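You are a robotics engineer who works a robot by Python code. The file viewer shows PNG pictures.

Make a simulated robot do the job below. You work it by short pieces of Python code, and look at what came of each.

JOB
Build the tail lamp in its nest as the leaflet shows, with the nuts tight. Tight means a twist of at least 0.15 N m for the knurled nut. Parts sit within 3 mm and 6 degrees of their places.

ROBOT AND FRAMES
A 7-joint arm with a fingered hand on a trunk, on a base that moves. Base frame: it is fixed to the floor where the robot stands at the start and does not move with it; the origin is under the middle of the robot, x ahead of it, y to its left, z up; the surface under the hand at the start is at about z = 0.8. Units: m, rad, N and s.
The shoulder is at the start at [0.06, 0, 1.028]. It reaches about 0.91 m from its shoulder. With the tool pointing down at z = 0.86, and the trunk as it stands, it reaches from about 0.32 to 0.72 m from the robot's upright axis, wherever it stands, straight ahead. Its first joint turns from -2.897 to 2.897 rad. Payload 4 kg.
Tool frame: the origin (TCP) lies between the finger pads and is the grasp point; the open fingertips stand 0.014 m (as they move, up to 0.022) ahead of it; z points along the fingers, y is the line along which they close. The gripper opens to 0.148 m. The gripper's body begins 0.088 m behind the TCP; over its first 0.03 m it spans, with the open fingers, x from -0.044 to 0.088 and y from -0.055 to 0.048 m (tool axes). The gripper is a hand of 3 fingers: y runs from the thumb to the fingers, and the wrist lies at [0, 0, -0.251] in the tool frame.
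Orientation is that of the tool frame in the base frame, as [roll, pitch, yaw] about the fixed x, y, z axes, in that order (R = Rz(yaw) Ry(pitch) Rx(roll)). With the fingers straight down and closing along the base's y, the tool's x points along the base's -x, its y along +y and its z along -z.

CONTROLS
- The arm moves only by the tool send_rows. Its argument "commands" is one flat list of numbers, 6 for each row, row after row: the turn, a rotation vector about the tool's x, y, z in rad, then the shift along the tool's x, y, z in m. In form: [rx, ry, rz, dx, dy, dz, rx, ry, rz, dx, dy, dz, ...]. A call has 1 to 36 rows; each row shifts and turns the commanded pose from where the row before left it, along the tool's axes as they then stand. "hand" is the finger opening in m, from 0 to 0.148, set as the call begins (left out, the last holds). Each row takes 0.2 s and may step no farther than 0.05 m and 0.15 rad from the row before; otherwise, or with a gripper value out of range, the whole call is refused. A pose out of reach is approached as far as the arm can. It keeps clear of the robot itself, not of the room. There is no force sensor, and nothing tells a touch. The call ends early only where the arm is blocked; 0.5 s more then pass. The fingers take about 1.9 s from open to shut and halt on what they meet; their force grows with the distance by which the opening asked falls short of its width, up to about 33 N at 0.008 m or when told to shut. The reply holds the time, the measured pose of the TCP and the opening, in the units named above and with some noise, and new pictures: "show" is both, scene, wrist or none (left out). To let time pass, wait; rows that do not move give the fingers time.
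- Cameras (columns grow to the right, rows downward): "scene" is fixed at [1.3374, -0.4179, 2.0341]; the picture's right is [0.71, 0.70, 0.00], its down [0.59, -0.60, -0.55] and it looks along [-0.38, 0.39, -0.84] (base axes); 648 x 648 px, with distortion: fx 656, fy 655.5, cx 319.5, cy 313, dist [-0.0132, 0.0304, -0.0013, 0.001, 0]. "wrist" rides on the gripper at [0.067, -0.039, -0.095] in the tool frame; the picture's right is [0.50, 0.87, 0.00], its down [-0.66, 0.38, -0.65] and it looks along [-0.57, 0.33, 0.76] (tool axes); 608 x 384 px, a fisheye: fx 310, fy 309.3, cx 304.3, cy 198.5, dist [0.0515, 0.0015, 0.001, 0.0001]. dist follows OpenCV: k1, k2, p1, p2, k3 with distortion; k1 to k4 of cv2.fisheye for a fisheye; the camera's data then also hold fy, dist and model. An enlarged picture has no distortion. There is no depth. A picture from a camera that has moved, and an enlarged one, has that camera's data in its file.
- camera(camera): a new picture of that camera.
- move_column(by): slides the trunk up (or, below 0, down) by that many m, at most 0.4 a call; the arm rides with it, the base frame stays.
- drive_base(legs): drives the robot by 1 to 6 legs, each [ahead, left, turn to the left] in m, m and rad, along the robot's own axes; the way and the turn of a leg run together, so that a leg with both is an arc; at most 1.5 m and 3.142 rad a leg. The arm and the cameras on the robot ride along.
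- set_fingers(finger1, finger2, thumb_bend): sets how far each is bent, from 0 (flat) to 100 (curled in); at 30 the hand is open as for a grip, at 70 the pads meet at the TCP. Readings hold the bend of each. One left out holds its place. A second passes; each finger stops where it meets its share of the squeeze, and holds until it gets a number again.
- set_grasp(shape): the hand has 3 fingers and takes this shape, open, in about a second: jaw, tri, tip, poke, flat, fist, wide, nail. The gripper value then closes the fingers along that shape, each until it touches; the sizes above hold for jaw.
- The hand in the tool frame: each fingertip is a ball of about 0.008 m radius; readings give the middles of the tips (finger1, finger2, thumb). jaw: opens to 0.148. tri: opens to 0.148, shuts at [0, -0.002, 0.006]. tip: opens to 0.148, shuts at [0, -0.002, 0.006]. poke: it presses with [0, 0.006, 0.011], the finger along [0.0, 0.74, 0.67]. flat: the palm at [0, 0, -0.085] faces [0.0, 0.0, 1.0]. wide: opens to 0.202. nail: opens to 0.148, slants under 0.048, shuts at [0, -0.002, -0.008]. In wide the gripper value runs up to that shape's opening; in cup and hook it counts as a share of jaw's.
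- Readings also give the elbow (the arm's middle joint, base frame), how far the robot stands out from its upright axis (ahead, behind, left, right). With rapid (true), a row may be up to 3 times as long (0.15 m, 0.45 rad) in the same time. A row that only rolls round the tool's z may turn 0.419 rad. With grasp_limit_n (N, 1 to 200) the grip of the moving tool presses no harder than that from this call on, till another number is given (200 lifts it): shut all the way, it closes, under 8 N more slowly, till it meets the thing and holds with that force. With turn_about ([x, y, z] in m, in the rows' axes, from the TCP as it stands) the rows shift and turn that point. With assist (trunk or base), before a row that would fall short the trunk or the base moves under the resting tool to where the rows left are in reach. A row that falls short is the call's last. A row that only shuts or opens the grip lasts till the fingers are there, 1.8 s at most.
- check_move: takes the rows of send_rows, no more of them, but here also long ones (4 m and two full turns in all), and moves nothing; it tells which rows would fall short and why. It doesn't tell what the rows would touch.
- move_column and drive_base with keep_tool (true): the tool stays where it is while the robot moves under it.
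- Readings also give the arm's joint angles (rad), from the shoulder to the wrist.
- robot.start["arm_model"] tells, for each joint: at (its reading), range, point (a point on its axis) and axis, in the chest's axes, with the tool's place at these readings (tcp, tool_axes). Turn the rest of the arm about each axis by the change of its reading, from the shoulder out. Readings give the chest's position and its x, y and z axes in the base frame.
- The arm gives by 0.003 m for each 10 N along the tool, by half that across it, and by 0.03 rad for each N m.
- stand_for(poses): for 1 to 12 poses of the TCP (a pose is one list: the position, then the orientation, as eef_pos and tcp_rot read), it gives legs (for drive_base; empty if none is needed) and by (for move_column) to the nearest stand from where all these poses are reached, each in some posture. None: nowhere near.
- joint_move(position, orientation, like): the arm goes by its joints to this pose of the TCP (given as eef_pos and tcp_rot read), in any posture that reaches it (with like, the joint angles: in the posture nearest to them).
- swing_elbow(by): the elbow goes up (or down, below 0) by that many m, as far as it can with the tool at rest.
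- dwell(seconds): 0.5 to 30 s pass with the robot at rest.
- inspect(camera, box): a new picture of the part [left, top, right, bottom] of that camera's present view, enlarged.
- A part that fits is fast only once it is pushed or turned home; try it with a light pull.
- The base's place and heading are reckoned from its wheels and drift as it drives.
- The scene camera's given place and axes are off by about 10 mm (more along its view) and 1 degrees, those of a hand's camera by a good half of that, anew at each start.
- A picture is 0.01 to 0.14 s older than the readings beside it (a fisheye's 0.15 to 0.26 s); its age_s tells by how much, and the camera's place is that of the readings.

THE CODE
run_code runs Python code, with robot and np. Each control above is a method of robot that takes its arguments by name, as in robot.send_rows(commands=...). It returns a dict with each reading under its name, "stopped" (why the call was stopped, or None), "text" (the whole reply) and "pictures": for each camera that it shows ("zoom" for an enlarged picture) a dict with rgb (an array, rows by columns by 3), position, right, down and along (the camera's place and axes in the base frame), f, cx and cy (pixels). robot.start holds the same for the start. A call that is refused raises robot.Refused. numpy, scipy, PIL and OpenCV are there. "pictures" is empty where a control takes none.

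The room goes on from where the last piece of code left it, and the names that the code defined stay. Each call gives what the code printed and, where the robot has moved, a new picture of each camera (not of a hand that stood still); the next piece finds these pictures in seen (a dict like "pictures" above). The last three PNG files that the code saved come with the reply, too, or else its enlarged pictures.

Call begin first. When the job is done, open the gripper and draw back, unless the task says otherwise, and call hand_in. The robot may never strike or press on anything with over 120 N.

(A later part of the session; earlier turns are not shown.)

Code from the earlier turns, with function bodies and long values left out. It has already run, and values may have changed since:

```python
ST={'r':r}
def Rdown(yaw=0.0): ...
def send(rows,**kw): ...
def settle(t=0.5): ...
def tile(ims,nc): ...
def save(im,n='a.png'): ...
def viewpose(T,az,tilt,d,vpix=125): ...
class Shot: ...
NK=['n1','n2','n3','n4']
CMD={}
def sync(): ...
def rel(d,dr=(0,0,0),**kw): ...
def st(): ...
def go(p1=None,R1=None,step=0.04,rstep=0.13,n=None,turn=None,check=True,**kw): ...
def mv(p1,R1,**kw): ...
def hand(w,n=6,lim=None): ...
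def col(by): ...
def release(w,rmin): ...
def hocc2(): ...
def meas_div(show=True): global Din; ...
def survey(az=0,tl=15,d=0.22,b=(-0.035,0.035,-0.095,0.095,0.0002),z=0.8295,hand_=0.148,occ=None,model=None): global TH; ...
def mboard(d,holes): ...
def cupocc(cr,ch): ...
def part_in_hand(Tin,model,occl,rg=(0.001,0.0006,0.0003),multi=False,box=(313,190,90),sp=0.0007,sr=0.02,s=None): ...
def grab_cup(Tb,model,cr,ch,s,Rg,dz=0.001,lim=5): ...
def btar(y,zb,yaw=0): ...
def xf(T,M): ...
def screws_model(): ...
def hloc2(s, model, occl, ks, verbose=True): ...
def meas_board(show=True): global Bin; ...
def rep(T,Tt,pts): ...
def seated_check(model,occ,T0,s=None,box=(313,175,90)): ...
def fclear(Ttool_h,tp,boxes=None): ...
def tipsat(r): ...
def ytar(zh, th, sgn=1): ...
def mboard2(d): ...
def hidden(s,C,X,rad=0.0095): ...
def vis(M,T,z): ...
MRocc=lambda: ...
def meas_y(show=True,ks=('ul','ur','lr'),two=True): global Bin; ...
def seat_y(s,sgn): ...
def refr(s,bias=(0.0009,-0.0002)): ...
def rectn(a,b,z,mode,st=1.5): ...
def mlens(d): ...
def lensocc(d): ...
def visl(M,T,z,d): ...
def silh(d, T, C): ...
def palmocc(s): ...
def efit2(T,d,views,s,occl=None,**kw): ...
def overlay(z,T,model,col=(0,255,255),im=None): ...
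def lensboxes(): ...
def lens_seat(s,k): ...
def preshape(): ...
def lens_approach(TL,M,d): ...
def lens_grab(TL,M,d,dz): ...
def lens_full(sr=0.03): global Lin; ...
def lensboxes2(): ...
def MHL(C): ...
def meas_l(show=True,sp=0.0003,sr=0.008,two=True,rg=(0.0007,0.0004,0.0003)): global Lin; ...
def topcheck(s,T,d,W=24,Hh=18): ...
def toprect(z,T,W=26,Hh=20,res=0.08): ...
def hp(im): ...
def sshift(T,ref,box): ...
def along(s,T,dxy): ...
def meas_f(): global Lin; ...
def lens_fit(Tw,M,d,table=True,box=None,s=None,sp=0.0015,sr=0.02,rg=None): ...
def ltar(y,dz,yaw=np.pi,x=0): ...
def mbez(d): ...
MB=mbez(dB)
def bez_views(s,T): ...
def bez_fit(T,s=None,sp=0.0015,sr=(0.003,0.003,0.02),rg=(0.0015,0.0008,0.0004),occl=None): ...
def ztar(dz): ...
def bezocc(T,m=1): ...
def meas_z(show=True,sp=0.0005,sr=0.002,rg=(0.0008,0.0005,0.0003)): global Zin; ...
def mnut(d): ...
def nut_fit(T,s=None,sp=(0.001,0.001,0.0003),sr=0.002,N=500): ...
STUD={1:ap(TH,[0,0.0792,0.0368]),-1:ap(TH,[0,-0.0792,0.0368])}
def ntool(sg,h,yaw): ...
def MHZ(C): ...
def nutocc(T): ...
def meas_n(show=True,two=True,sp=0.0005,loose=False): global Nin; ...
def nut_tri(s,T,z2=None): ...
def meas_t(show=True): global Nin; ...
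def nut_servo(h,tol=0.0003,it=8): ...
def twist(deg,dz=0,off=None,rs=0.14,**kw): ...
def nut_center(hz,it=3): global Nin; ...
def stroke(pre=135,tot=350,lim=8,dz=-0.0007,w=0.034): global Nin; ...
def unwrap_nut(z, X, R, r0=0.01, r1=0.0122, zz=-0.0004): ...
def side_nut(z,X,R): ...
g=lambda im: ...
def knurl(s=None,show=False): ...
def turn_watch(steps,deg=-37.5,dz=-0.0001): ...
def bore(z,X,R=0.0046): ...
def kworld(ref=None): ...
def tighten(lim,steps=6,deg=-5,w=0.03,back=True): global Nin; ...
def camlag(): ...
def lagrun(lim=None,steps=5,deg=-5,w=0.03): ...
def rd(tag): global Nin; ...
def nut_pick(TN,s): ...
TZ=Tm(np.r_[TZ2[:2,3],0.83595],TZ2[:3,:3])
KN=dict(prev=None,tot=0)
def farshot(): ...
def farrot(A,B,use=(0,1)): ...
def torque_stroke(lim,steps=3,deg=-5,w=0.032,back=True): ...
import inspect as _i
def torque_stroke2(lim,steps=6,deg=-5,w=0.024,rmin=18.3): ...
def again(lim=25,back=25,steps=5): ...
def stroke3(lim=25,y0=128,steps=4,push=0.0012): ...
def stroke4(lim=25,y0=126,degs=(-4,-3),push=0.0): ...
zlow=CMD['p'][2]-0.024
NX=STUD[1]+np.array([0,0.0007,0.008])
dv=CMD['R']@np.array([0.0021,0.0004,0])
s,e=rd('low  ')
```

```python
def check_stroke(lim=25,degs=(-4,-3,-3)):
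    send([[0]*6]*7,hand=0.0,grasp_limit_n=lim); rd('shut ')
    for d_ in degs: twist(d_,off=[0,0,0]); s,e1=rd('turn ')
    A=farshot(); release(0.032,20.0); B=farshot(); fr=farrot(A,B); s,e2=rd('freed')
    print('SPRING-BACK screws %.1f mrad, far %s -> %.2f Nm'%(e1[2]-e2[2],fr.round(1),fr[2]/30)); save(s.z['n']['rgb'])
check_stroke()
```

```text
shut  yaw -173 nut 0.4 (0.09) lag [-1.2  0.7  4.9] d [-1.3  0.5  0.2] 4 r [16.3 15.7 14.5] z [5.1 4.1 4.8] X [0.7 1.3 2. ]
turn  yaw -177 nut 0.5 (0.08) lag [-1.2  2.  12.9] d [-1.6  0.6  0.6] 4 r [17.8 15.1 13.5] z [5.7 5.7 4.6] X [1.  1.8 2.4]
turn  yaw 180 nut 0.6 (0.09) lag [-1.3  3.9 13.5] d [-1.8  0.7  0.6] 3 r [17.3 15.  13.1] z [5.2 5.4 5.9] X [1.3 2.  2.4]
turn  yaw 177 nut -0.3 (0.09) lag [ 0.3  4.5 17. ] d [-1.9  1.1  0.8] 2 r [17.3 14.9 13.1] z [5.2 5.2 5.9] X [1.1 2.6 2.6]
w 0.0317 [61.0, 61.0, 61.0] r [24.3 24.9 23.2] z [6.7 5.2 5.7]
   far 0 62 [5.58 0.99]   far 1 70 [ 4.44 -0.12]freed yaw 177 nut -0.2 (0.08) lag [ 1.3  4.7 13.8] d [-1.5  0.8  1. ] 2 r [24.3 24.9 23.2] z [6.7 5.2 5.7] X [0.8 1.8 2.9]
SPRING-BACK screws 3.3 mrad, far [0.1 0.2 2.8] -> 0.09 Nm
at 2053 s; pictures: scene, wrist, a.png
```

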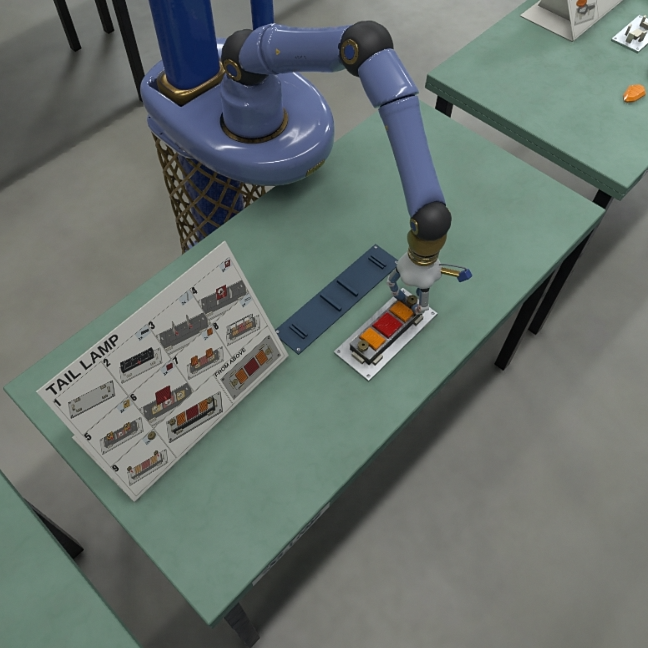

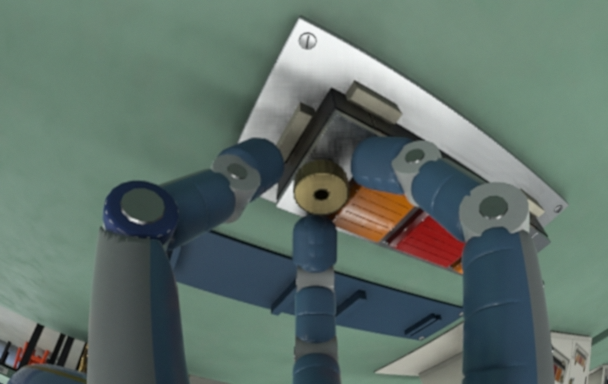

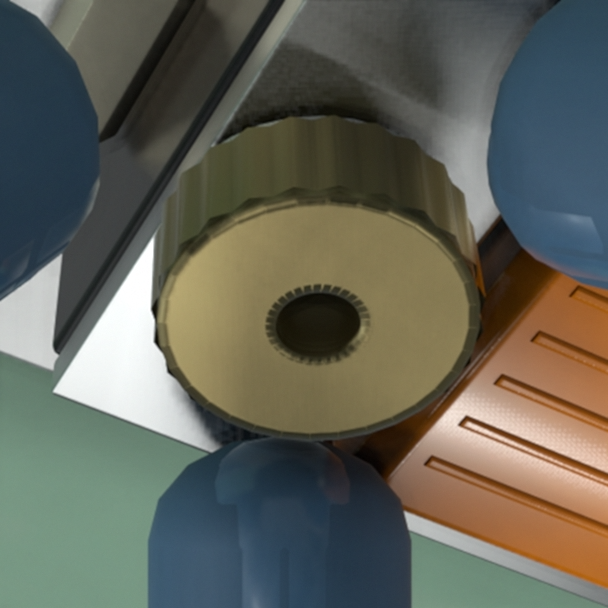

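```python
dv=CMD['R']@np.array([0.0006,0.0012,0]); rel([dv[0],dv[1],0.001]); twist(12,off=[0,0,0]); hand(0.028,4); rel([0,0,-0.0022]); rd('low  '); check_stroke(degs=(-5,-5,-4,-4))
```

```text
w 0.0274 [63.0, 62.0, 63.0] r [22.3 22.2 21.9] z [6.3 5.7 6.6]
low   yaw -171 nut -0.1 (0.09) lag [ 2.4  2.5 11.8] d [-1.1  1.5  1.2] 4 r [22.3 21.1 21.9] z [6.3 5.7 6.6] X [-0.1  0.5  1.8]
shut  yaw -171 nut -0.2 (0.09) lag [ 2.9  1.8 12. ] d [-1.2  1.1  0.4] 5 r [14.9 16.4 14.5] z [5.  5.2 4.7] X [0.1 0.2 1. ]
turn  yaw -176 nut -0.2 (0.09) lag [3.8 1.8 8.3] d [-1.4  1.2  0.8] 5 r [15.3 15.9 14.5] z [4.8 4.3 4.7] X [0.4 0.5 1.4]
turn  yaw 179 nut -0.0 (0.08) lag [ 4.5  2.4 13.8] d [-1.6  1.2  0.8] 2 r [16.9 15.1 14.1] z [4.8 3.5 4.8] X [0.9 0.9 1.5]
turn  yaw 175 nut -0.5 (0.10) lag [ 4.3  1.6 13.8] d [-1.5  1.5  0.8] 2 r [15.2 15.1 14.1] z [5.2 4.1 4.8] X [1.  1.2 1.4]
turn  yaw 171 nut -1.5 (0.10) lag [ 4.7  2.6 14.1] d [-1.1  1.8  0.6] 2 r [16.6 15.3 14.1] z [6.1 4.8 4.8] X [0.7 1.4 1.2]
w 0.0325 [62.0, 61.0, 61.0] r [23.4 23.8 24.2] z [6.2 6.2 5.6]
   far 0 80 [5.41 3.02]   far 1 79 [ 4.49 -2.9 ]freed yaw 171 nut -0.4 (0.08) lag [ 4.3  1.9 10.4] d [-1.   1.9  1.1] 2 r [24.4 23.8 24.2] z [6.1 6.2 5.6] X [0.1 1.7 1.7]
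SPRING-BACK screws 3.7 mrad, far [-1.5  1.   3.8] -> 0.13 Nm
at 2070 s; pictures: scene, wrist, a.png
```

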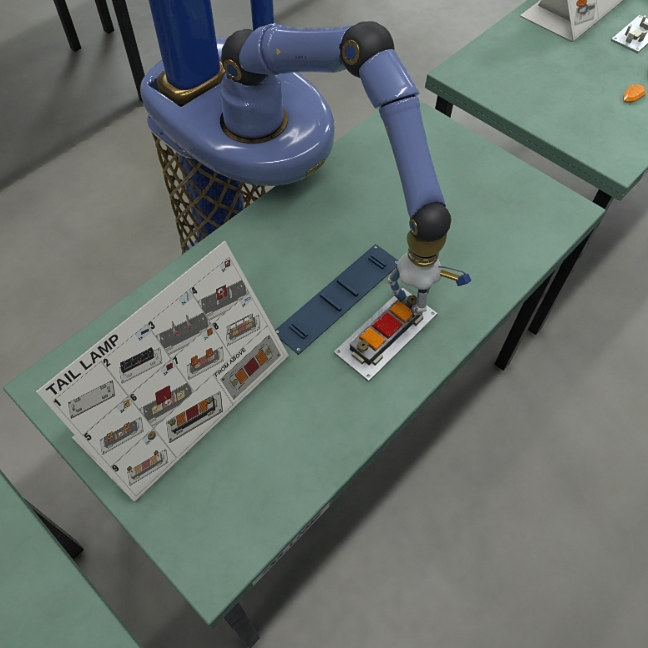

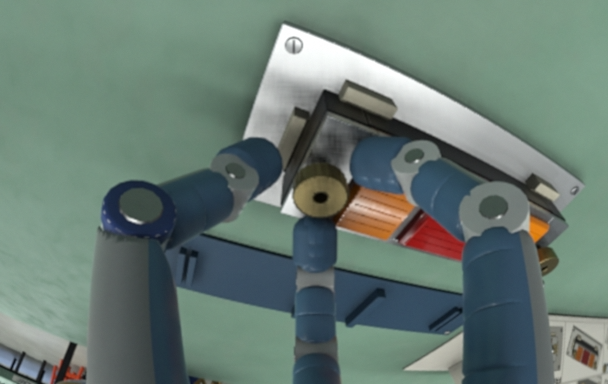

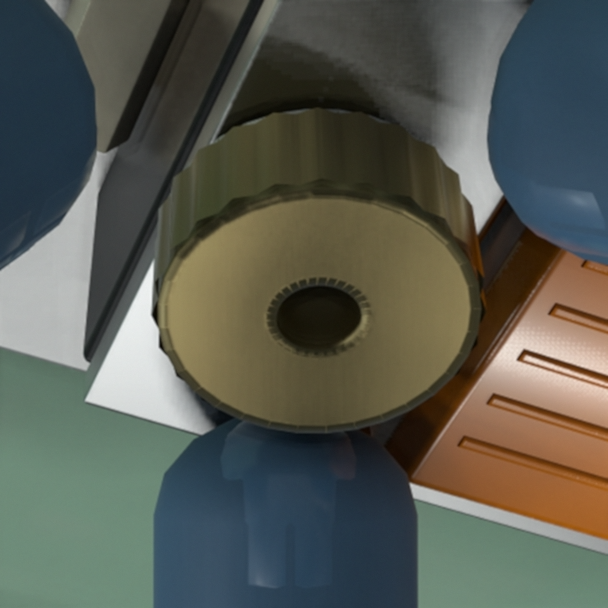

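```python
rel([0,0,0.0015]); twist(18,off=[0,0,0]); hand(0.028,4); rel([0,0,-0.0015]); rd('low  '); check_stroke(lim=33,degs=(-5,-5,-4,-3))
```

```text
w 0.0269 [63.0, 63.0, 63.0] r [21.4 21.4 22.2] z [6.6 5.9 6.6]
low   yaw -171 nut -0.4 (0.09) lag [ 1.6  2.5 11.3] d [-1.3  0.7  1.6] 4 r [21.4 21.3 22.2] z [6.6 5.8 6.6] X [-0.   0.   2.2]
shut  yaw -171 nut -0.3 (0.09) lag [ 2.7  2.8 13.5] d [-1.4  0.6 -0. ] 5 r [14.3 15.  15.7] z [4.7 5.2 5.2] X [ 0.3 -0.3  0.6]
turn  yaw -176 nut -0.9 (0.08) lag [ 4.6  3.4 14.2] d [-1.6  0.5  0.2] 4 r [14.3 14.9 15.7] z [4.4 4.8 5.2] X [ 0.6 -0.2  0.8]
turn  yaw 179 nut -7.0 (0.14) lag [ 2.3 -8.   9.5] d [2.3 4.9 7.7] 5 r [ 6.5 14.3  5.1] z [1.7 1.5 6. ] X [-6.4  6.3  8.3]
turn  yaw 175 nut -14.4 (0.01) lag [ 4.1 -4.9 12. ] d [2.2 4.5 7.1] 4 r [ 3.8 13.8  5.1] z [0.8 0.9 6. ] X [-5.6  1.   7.7]
turn  yaw 172 nut -17.6 (0.01) lag [ 2.5 -1.8 11.3] d [2.3 4.  7. ] 2 r [ 3.8 13.8  5.1] z [0.8 0.9 6. ] X [-6.7  1.   7.7]
w 0.031 [61.0, 61.0, 62.0] r [23.7 23.7 24. ] z [5.1 6.1 5.6]
   far 0 33 [-11.8    4.72]   far 1 53 [6.33 4.62]freed yaw 172 nut -27.6 (0.08) lag [-1.7  1.2 13.7] d [-0.9  1.1  2.6] 1 r [23.7 23.7 24. ] z [5.5 6.1 5.6] X [-1.7  1.7  3.2]
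SPRING-BACK screws -2.4 mrad, far [ 1.8  3.2 -0.7] -> -0.02 Nm
at 2088 s; pictures: scene, wrist, a.png
```

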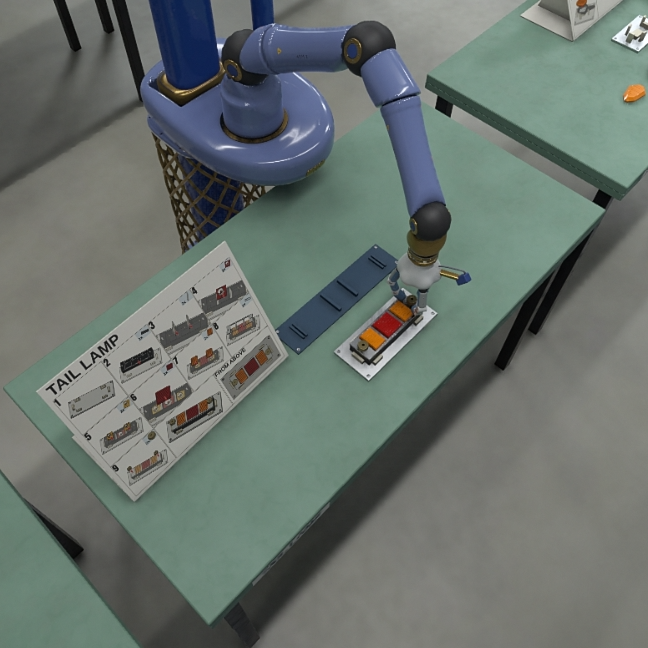

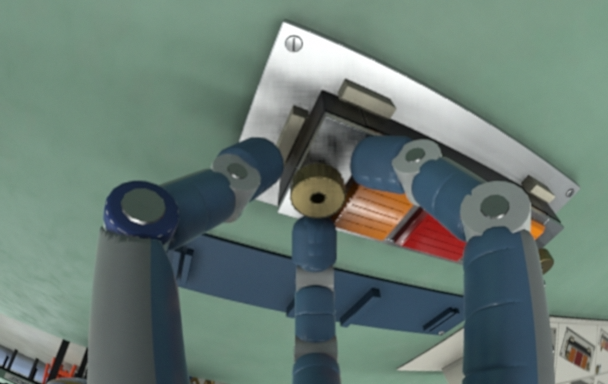

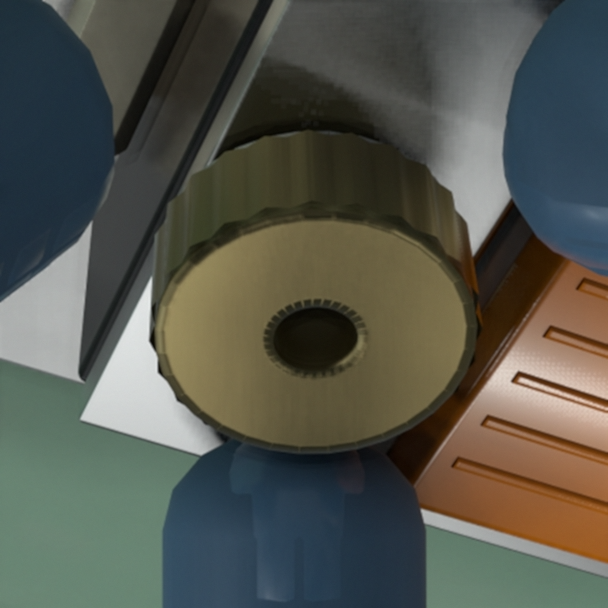

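```python
rel([0,0,0.002]); twist(17,off=[0,0,0]); hand(0.028,4); rel([0,0,-0.002]); s,e=rd('low  '); s,e=rd('low  '); save(s.z['n']['rgb'])
```

```text
w 0.029 [62.0, 63.0, 62.0] r [22.1 22.  21.7] z [5.7 6.6 5.2]
low   yaw -171 nut -27.8 (0.09) lag [-0.7  5.   8.3] d [-1.1  0.4  1.3] 3 r [22.1 21.8 21.7] z [5.7 5.  5.2] X [-0.2  0.2  1.9]
low   yaw -171 nut -27.9 (0.09) lag [-0.8  5.   8.2] d [-1.1  0.6  1.5] 3 r [22.1 21.8 21.7] z [5.7 5.8 5.2] X [-0.3  0.4  2.2]
at 2094 s; pictures: scene, wrist, a.png
```

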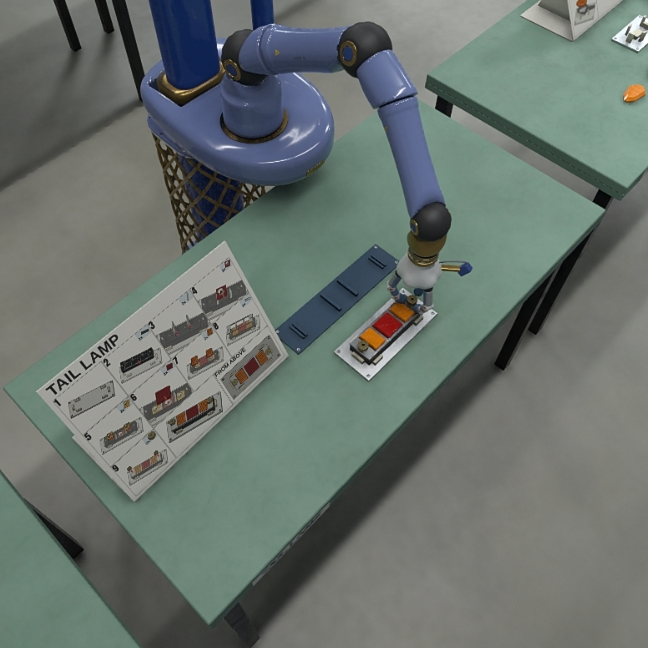

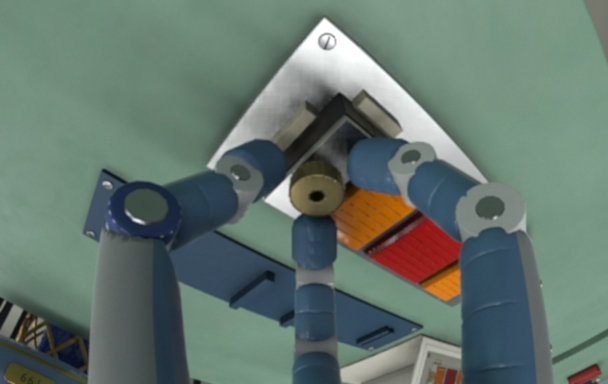

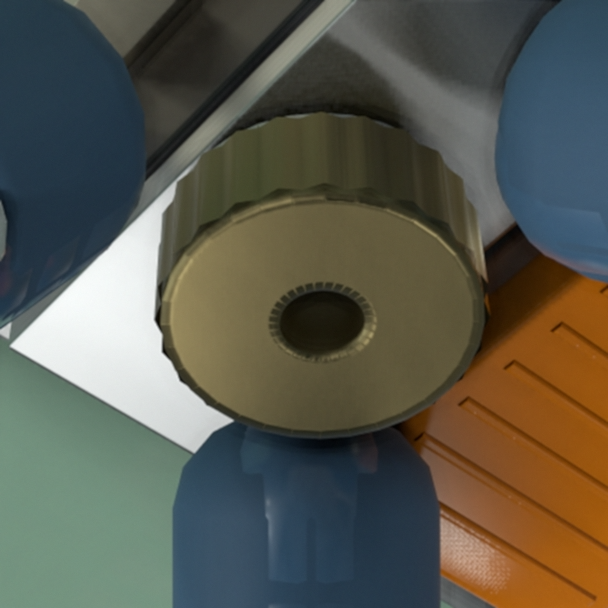

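```python
KN['tot']=0; rel([0,0,-0.0006]); check_stroke(lim=25,degs=(-5,-5,-4,-3))
```

```text
shut  yaw -171 nut 0.1 (0.09) lag [-1.1  4.2  7.6] d [-1.2 -0.3  0.2] 4 r [15.6 16.7 14.9] z [5.7 5.3 5.5] X [ 0.4 -0.3  0.3]
turn  yaw -176 nut 0.3 (0.09) lag [-0.2  4.9 16.4] d [-1.7 -0.1  0.1] 5 r [15.3 13.9 14.9] z [4.8 5.1 5.5] X [0.8 0.  0.1]
turn  yaw 179 nut -0.1 (0.09) lag [ 3.8  1.4 15.5] d [-1.8  0.2  0.6] 2 r [16.5 14.5 14.9] z [4.8 5.4 5.5] X [1.  0.5 0.7]
turn  yaw 175 nut -1.0 (0.08) lag [ 3.9  1.3 18.9] d [-1.8  0.4  0.4] 2 r [15.2 14.1 14.9] z [4.9 4.7 5.5] X [1.1 0.5 0.4]
turn  yaw 172 nut -1.0 (0.07) lag [ 4.4  2.5 13.7] d [-1.   0.5  0.4] 2 r [15.1 15.4 14.9] z [4.7 6.6 5.5] X [-0.6  0.9  0.5]
w 0.0317 [62.0, 61.0, 61.0] r [22.7 24.4 23.6] z [6.  5.6 6. ]
   far 0 68 [5.52 4.07]   far 1 80 [ 6.4 -4.3]freed yaw 172 nut -0.4 (0.08) lag [ 3.8  0.  10.3] d [-1.3  1.5  1.7] 2 r [22.1 24.4 23.6] z [6.3 5.6 6. ] X [0.2 1.4 1.7]
SPRING-BACK screws 3.3 mrad, far [-2.2  1.2  4.8] -> 0.16 Nm
at 2107 s; pictures: scene, wrist, a.png
```

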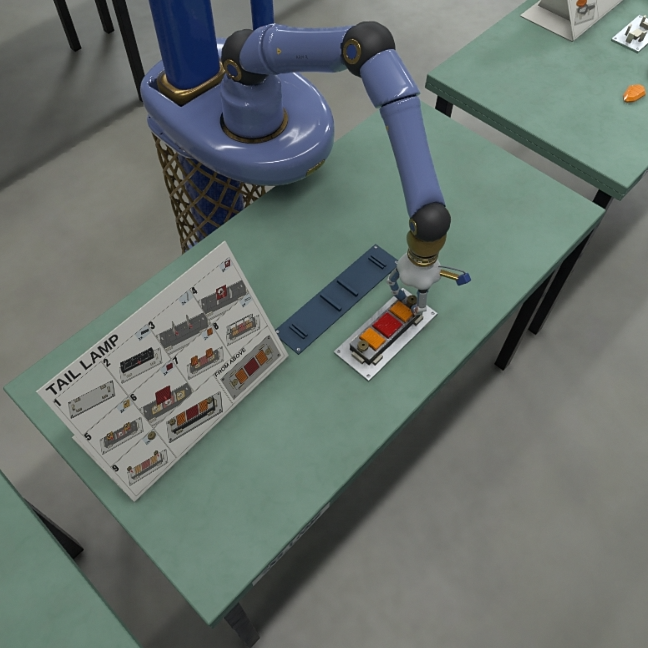

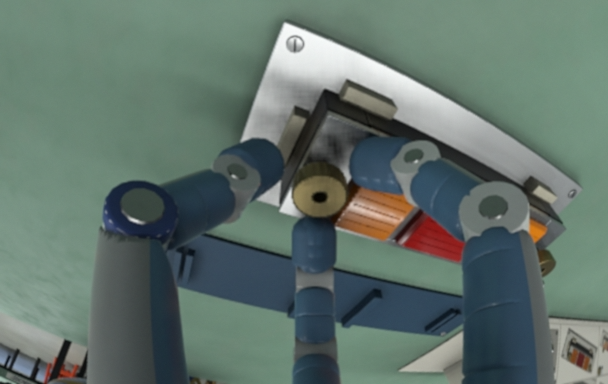

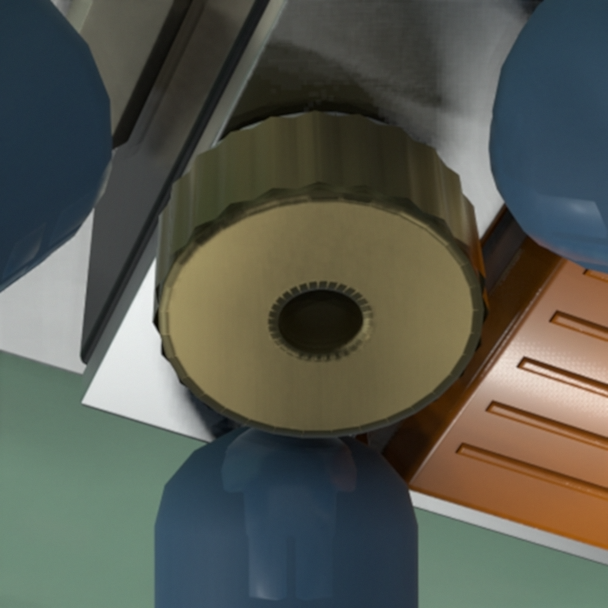

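```python
def peak_stroke(lim=25,thr=17.5,n=7):
    send([[0]*6]*7,hand=0.0,grasp_limit_n=lim); rd('shut ')
    for k in range(n):
        twist(-4 if k<2 else -2,off=[0,0,0]); s,e1=rd('turn ')
        if k>=1 and e1[2]>thr: break
    A=farshot(); release(0.032,20.0); B=farshot(); fr=farrot(A,B); s,e2=rd('freed')
    print('SPRING-BACK screws %.1f mrad, far %s -> %.2f Nm'%(e1[2]-e2[2],fr.round(1),fr[2]/30)); save(s.z['n']['rgb'])
rel([0,0,0.002]); twist(16,off=[0,0,0]); hand(0.028,4); rel([0,0,-0.002]); rd('low  '); peak_stroke()
```

```text
w 0.0285 [62.0, 63.0, 62.0] r [21.6 21.7 21.8] z [5.9 6.3 6. ]
low   yaw -172 nut -0.3 (0.09) lag [ 1.7  2.  11.4] d [-1.6  1.   1.6] 3 r [21.6 21.5 21.8] z [5.9 6.  6. ] X [0.1 0.7 1.6]
shut  yaw -172 nut 0.1 (0.09) lag [1.5 1.5 9.8] d [-1.9  0.5 -0.1] 5 r [16.5 13.7 13.4] z [4.2 5.2 3.9] X [ 1.1  0.4 -0.1]
turn  yaw -176 nut 0.2 (0.09) lag [0.6 1.2 8.7] d [-2.2  0.5  0.2] 4 r [15.9 14.3 13.4] z [5.7 5.  3.9] X [1.3 0.6 0.2]
turn  yaw 180 nut 0.3 (0.09) lag [-0.7  1.1 12.5] d [-2.   0.8  0.5] 2 r [16.  14.4 13.4] z [6.  5.  3.9] X [1.3 1.1 0.6]
turn  yaw 178 nut -0.3 (0.09) lag [-0.6  2.3 16.1] d [-1.6  0.6  0.6] 2 r [16.6 14.4 13.4] z [6.1 5.  3.9] X [1.2 1.1 0.6]
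turn  yaw 176 nut -0.7 (0.08) lag [-2.1  2.1 15. ] d [-1.4  0.9  0.6] 2 r [16.2 14.4 13.4] z [6.  5.  3.9] X [1.  1.3 0.6]
turn  yaw 174 nut -1.3 (0.08) lag [-2.3  2.6 23.6] d [-1.6  1.   0.6] 2 r [16.2 14.2 13.4] z [6.  5.2 3.9] X [0.9 1.3 0.7]
w 0.0325 [62.0, 61.0, 61.0] r [22.7 23.3 24.7] z [6.7 6.7 4.8]
   far 0 59 [15.12  1.95]   far 1 70 [13.53 -1.04]freed yaw 174 nut -0.6 (0.08) lag [-2.4  1.2 16.4] d [-1.4  1.6  1. ] 2 r [24.1 23.3 24.7] z [5.4 6.7 4.8] X [0.3 1.4 1.1]
SPRING-BACK screws 7.2 mrad, far [0.1 0.3 7.7] -> 0.26 Nm
at 2127 s; pictures: scene, wrist, a.png
```

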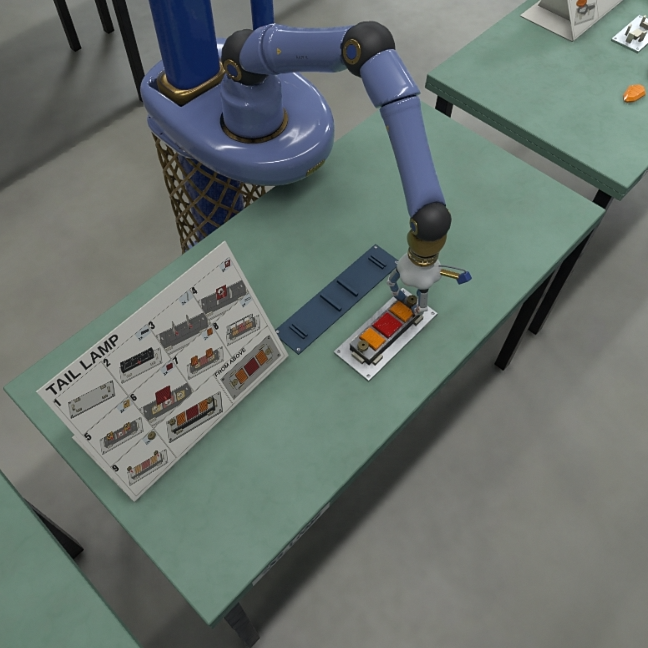

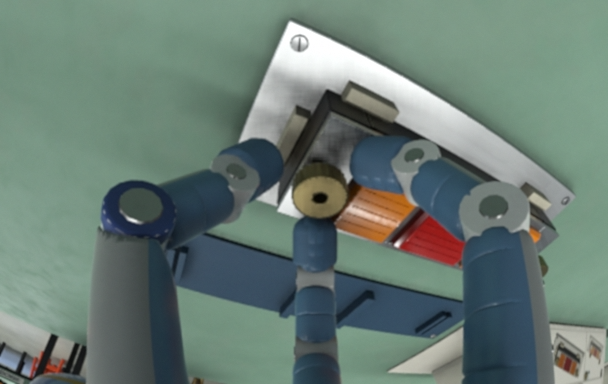

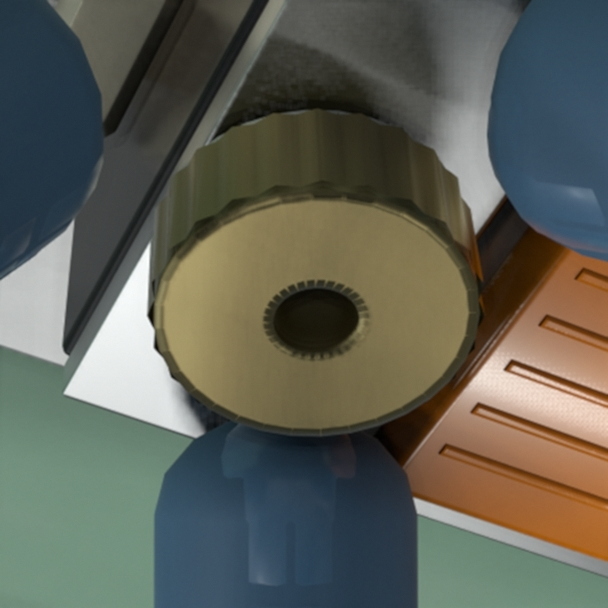

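```python
rel([0,0,0.016],step=0.004); rel([0,0,0.07],step=0.02); hand(0.12,8); st()
col(1.1515-ST['r']['chest position'][2]); sync(); st()
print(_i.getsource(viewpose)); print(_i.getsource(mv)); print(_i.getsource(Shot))
```

```text
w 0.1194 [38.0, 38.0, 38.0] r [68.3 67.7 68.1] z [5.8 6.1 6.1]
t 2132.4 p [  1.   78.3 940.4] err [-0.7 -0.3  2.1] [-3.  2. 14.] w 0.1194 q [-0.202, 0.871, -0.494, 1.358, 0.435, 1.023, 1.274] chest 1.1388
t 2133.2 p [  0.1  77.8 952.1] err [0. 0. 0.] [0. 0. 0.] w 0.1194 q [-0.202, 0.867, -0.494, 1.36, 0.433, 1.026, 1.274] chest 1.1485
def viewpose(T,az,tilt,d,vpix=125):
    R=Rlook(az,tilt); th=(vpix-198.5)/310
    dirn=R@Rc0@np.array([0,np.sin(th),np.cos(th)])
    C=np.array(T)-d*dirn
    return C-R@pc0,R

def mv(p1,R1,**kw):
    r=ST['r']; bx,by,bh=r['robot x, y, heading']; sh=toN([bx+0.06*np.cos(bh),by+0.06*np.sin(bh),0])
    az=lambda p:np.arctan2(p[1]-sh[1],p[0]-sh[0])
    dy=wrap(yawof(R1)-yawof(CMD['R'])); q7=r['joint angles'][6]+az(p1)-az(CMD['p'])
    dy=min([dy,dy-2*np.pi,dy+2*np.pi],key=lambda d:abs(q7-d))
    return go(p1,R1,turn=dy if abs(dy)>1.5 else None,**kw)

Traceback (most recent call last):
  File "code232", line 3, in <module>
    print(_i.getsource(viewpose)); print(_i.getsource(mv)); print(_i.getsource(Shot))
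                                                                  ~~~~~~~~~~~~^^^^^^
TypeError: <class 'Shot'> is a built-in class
at 2133 s; pictures: scene, wrist
```

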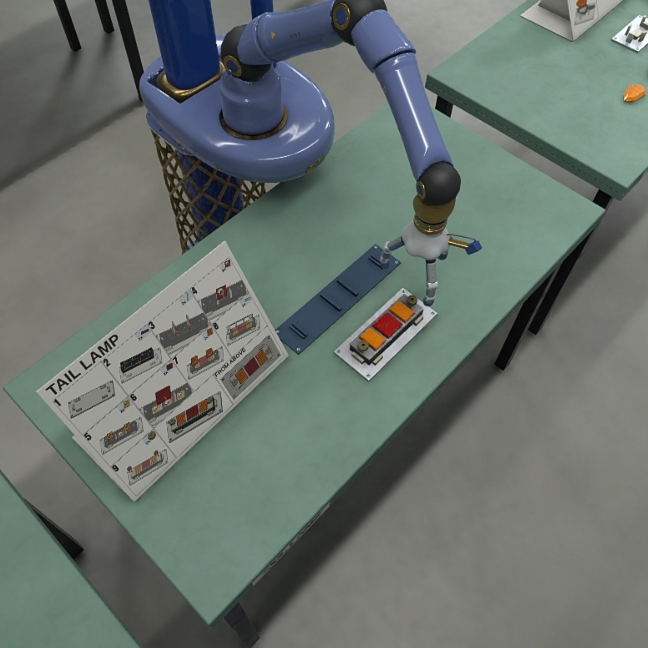

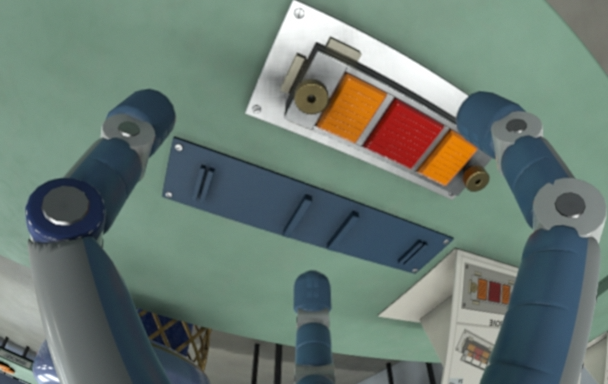

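```python
go(np.array([0.0,0.0,0.975]),Rdown(np.radians(150)),step=0.02); settle(); st()
s=Shot(); s.locate(NK+['r1','r2','r3','r4'],search=0.005)
s.zoom('l',np.array([0,0,0.835]),0.22); s.zoom('a',np.array([0,0.055,0.835]),0.11); s.zoom('b',np.array([0,-0.055,0.835]),0.11)
r=robot.inspect(camera='scene',box=[200,325,300,425])
r2=robot.inspect(camera='scene',box=[325,275,445,395])
save(tile([s.z['l']['rgb'],s.z['a']['rgb'],s.z['b']['rgb']],3)); 
from PIL import Image
Image.fromarray(np.hstack([r['pictures']['zoom']['rgb'],r2['pictures']['zoom']['rgb']])).save('b.png')
```

```text
t 2135.1 p [  1.    0.9 975.5] err [1.  0.9 0.5] [ 7. -2. -2.] w 0.1194 q [-0.098, 0.894, -0.586, 1.269, 0.506, 1.124, 1.545] chest 1.1484
loc ['n1', 'n2', 'n3', 'n4', 'r1', 'r2', 'r3', 'r4'] rms 0.06 corr [-0.3  1.3 -1.  -1.4 -0.6  0.6]
at 2136 s; pictures: scene, wrist, a.png, b.png
```

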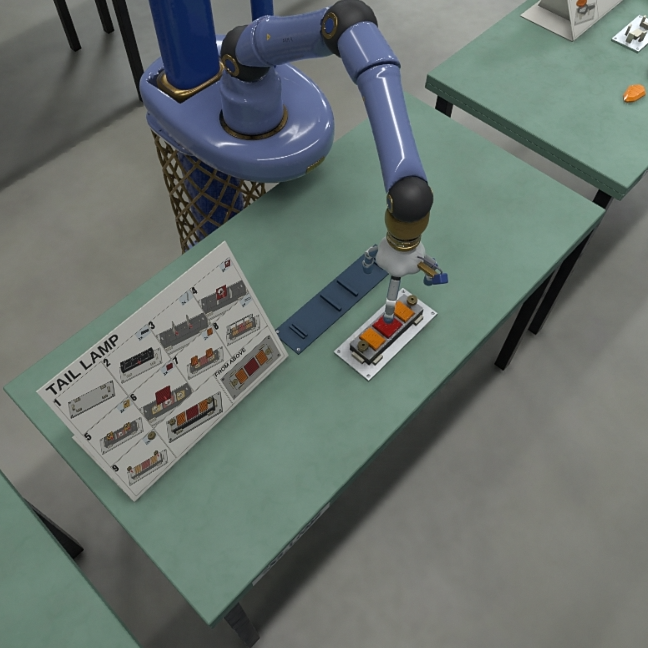

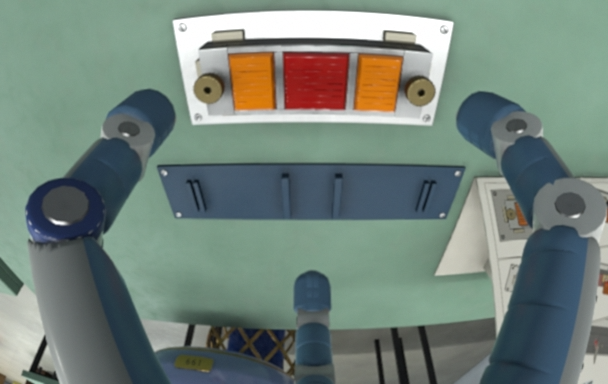

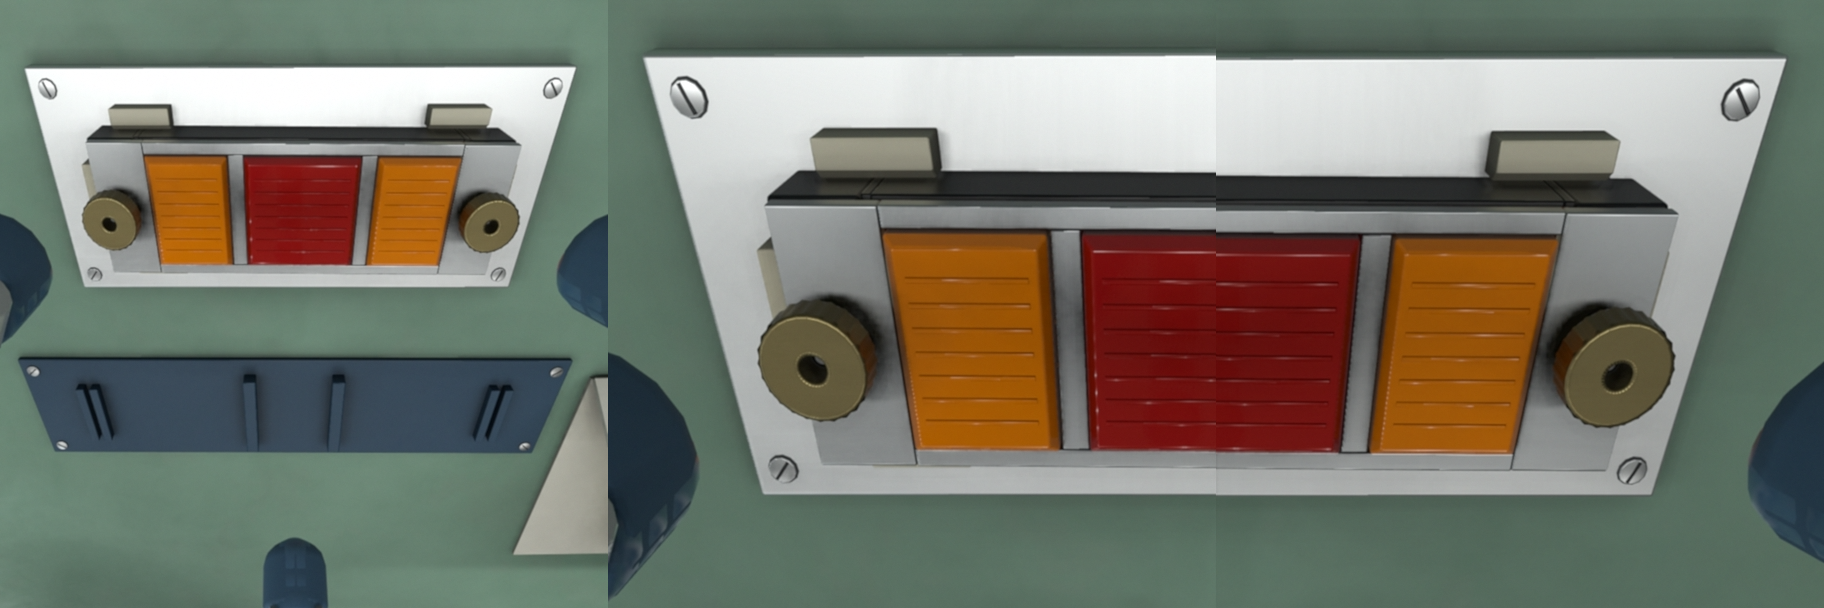

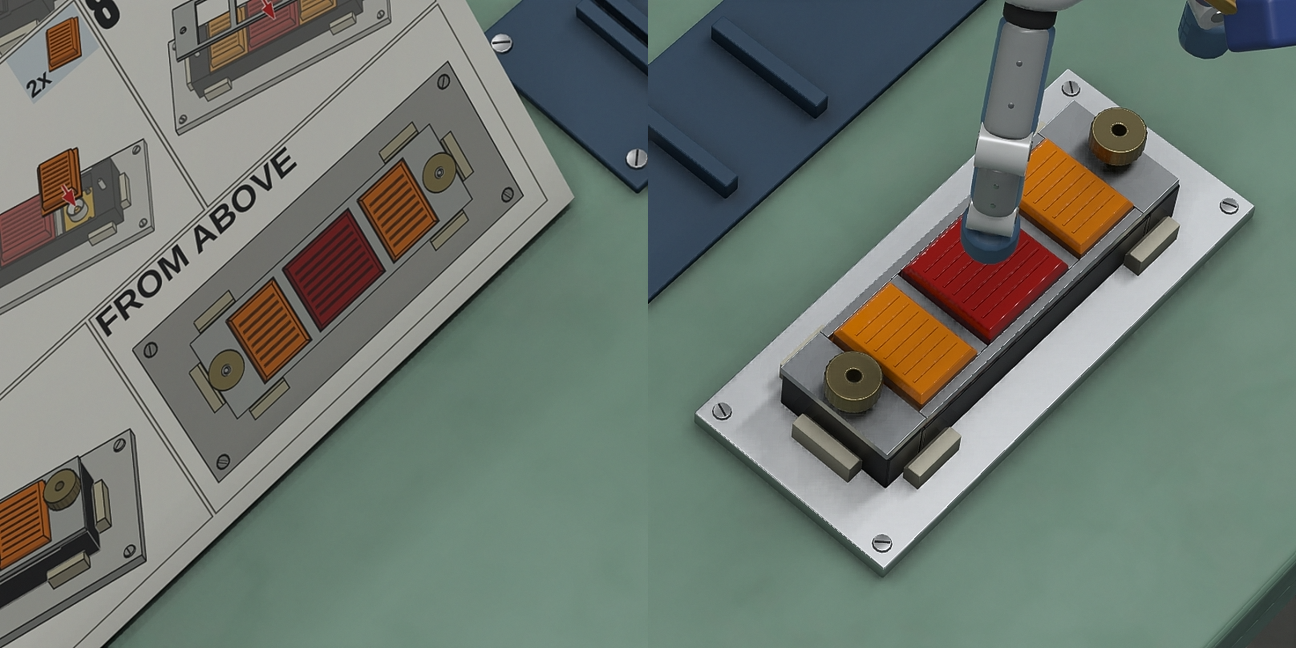

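```python
mv(np.array([-0.12,0.05,0.975]),Rdown(np.radians(-20)),step=0.02); st()
go(np.array([-0.2,0.04,0.96]),Rdown(np.radians(-25)),step=0.02); go(np.array([-0.2,0.04,0.86]),Rdown(np.radians(-25)),step=0.02); settle(); st()
s=Shot()
try: s.locate(NK+['r1','r2','r3','r4'],search=0.006)
except Exception as e: print(e)
s.zoom('l',np.array([0,0,0.83]),0.22); s.zoom('a',np.array([0,0.075,0.83]),0.07); s.zoom('b',np.array([0,-0.075,0.83]),0.07)
save(tile([s.z['l']['rgb'],s.z['a']['rgb'],s.z['b']['rgb']],3))
```

```text
t 2141.3 p [-120.8   51.1  976.1] err [-0.8  1.1  1.1] [-1.  1. -2.] w 0.1194 q [0.3, 0.487, 0.14, 1.881, -0.093, 0.778, -1.349] chest 1.1518
t 2144.7 p [-199.6   41.   859.3] err [ 0.4  1.  -0.7] [ 8. -0. -2.] w 0.1194 q [0.333, 0.623, 0.079, 2.187, -0.115, 0.335, -1.312] chest 1.1518
loc ['r1', 'r2', 'r3'] rms 0.02 corr [-0.3  1.1 -0.8  0.4 -0.1  1.1]
at 2145 s; pictures: scene, wrist, a.png
```

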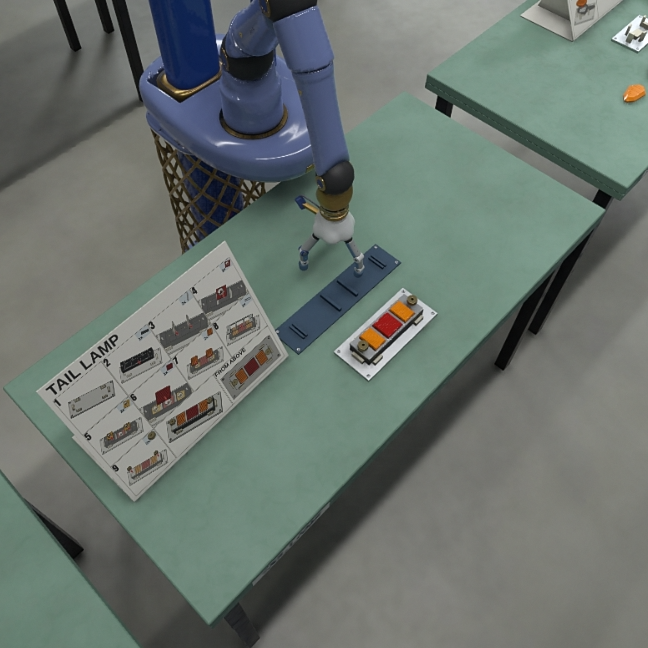

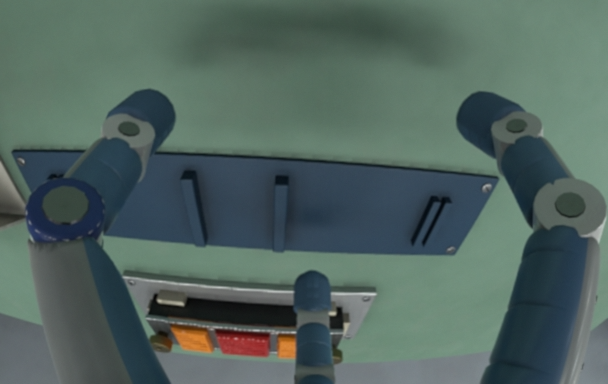

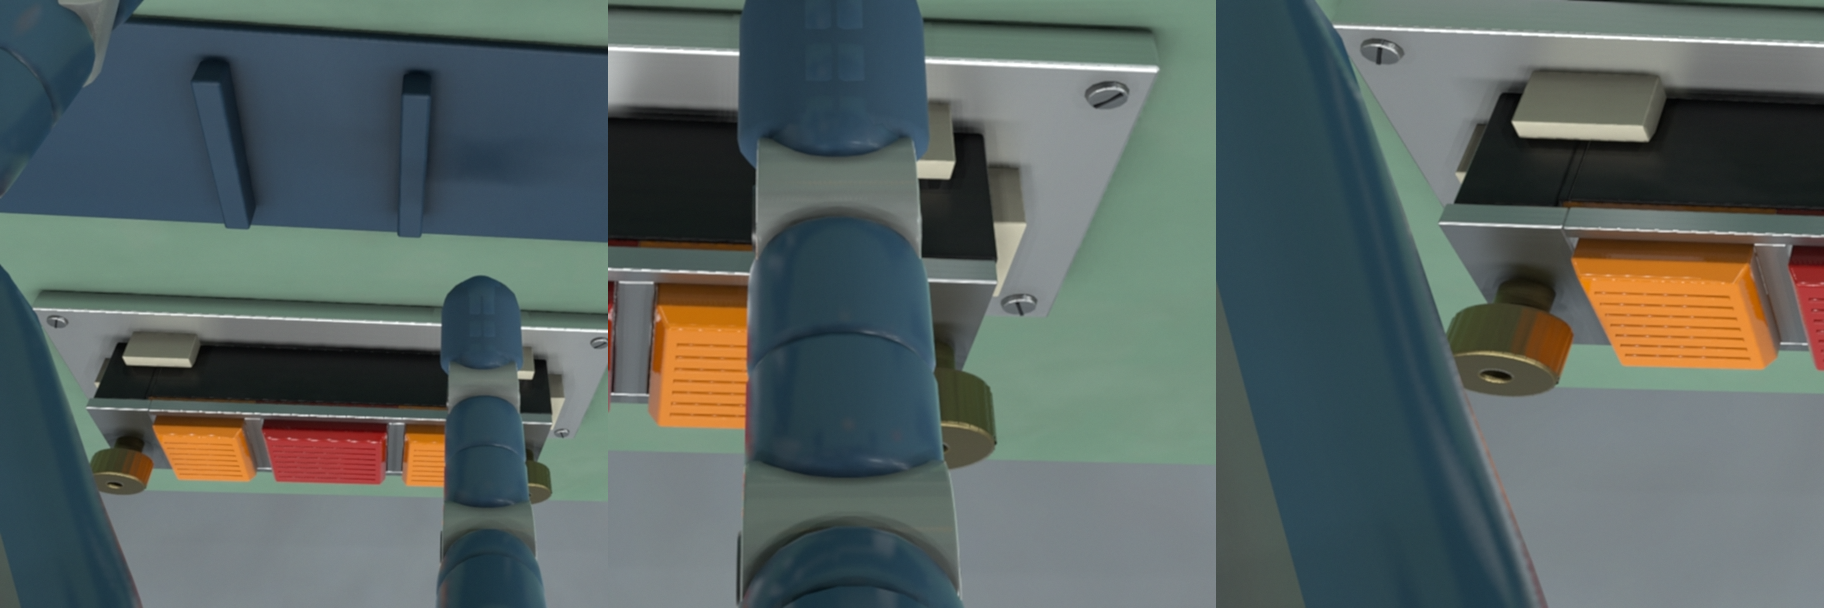

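```python
go(np.array([-0.2,0.025,0.855]),Rdown(np.radians(-36)),step=0.02); settle(); st()
s=Shot()
try: s.locate(NK+['r1','r2','r3','r4'],search=0.006)
except Exception as e: print(e)
s.zoom('l',np.array([0,0,0.83]),0.22); s.zoom('a',np.array([0,0.075,0.835]),0.06); s.zoom('b',np.array([0,-0.075,0.835]),0.06)
ims=[s.z[k]['rgb'][::-1,::-1] for k in 'lab']
try:
    ov=[overlay(s.z[k],TZ,MB() if callable(MB) else MB,(255,0,255))[::-1,::-1] for k in 'lab']
except Exception as e:
    print(e); ov=[]
save(tile([np.ascontiguousarray(x) for x in ims+ov],3))
```

```text
t 2146.5 p [-198.8   25.2  853.1] err [ 1.2  0.2 -1.9] [ 8. -3. -3.] w 0.1194 q [0.34, 0.644, 0.044, 2.168, -0.052, 0.332, -1.215] chest 1.1518
loc ['r3'] rms 0.01 corr [-0.9  1.2 -0.   0.2  0.2  0.8]
at 2147 s; pictures: scene, wrist, a.png
```

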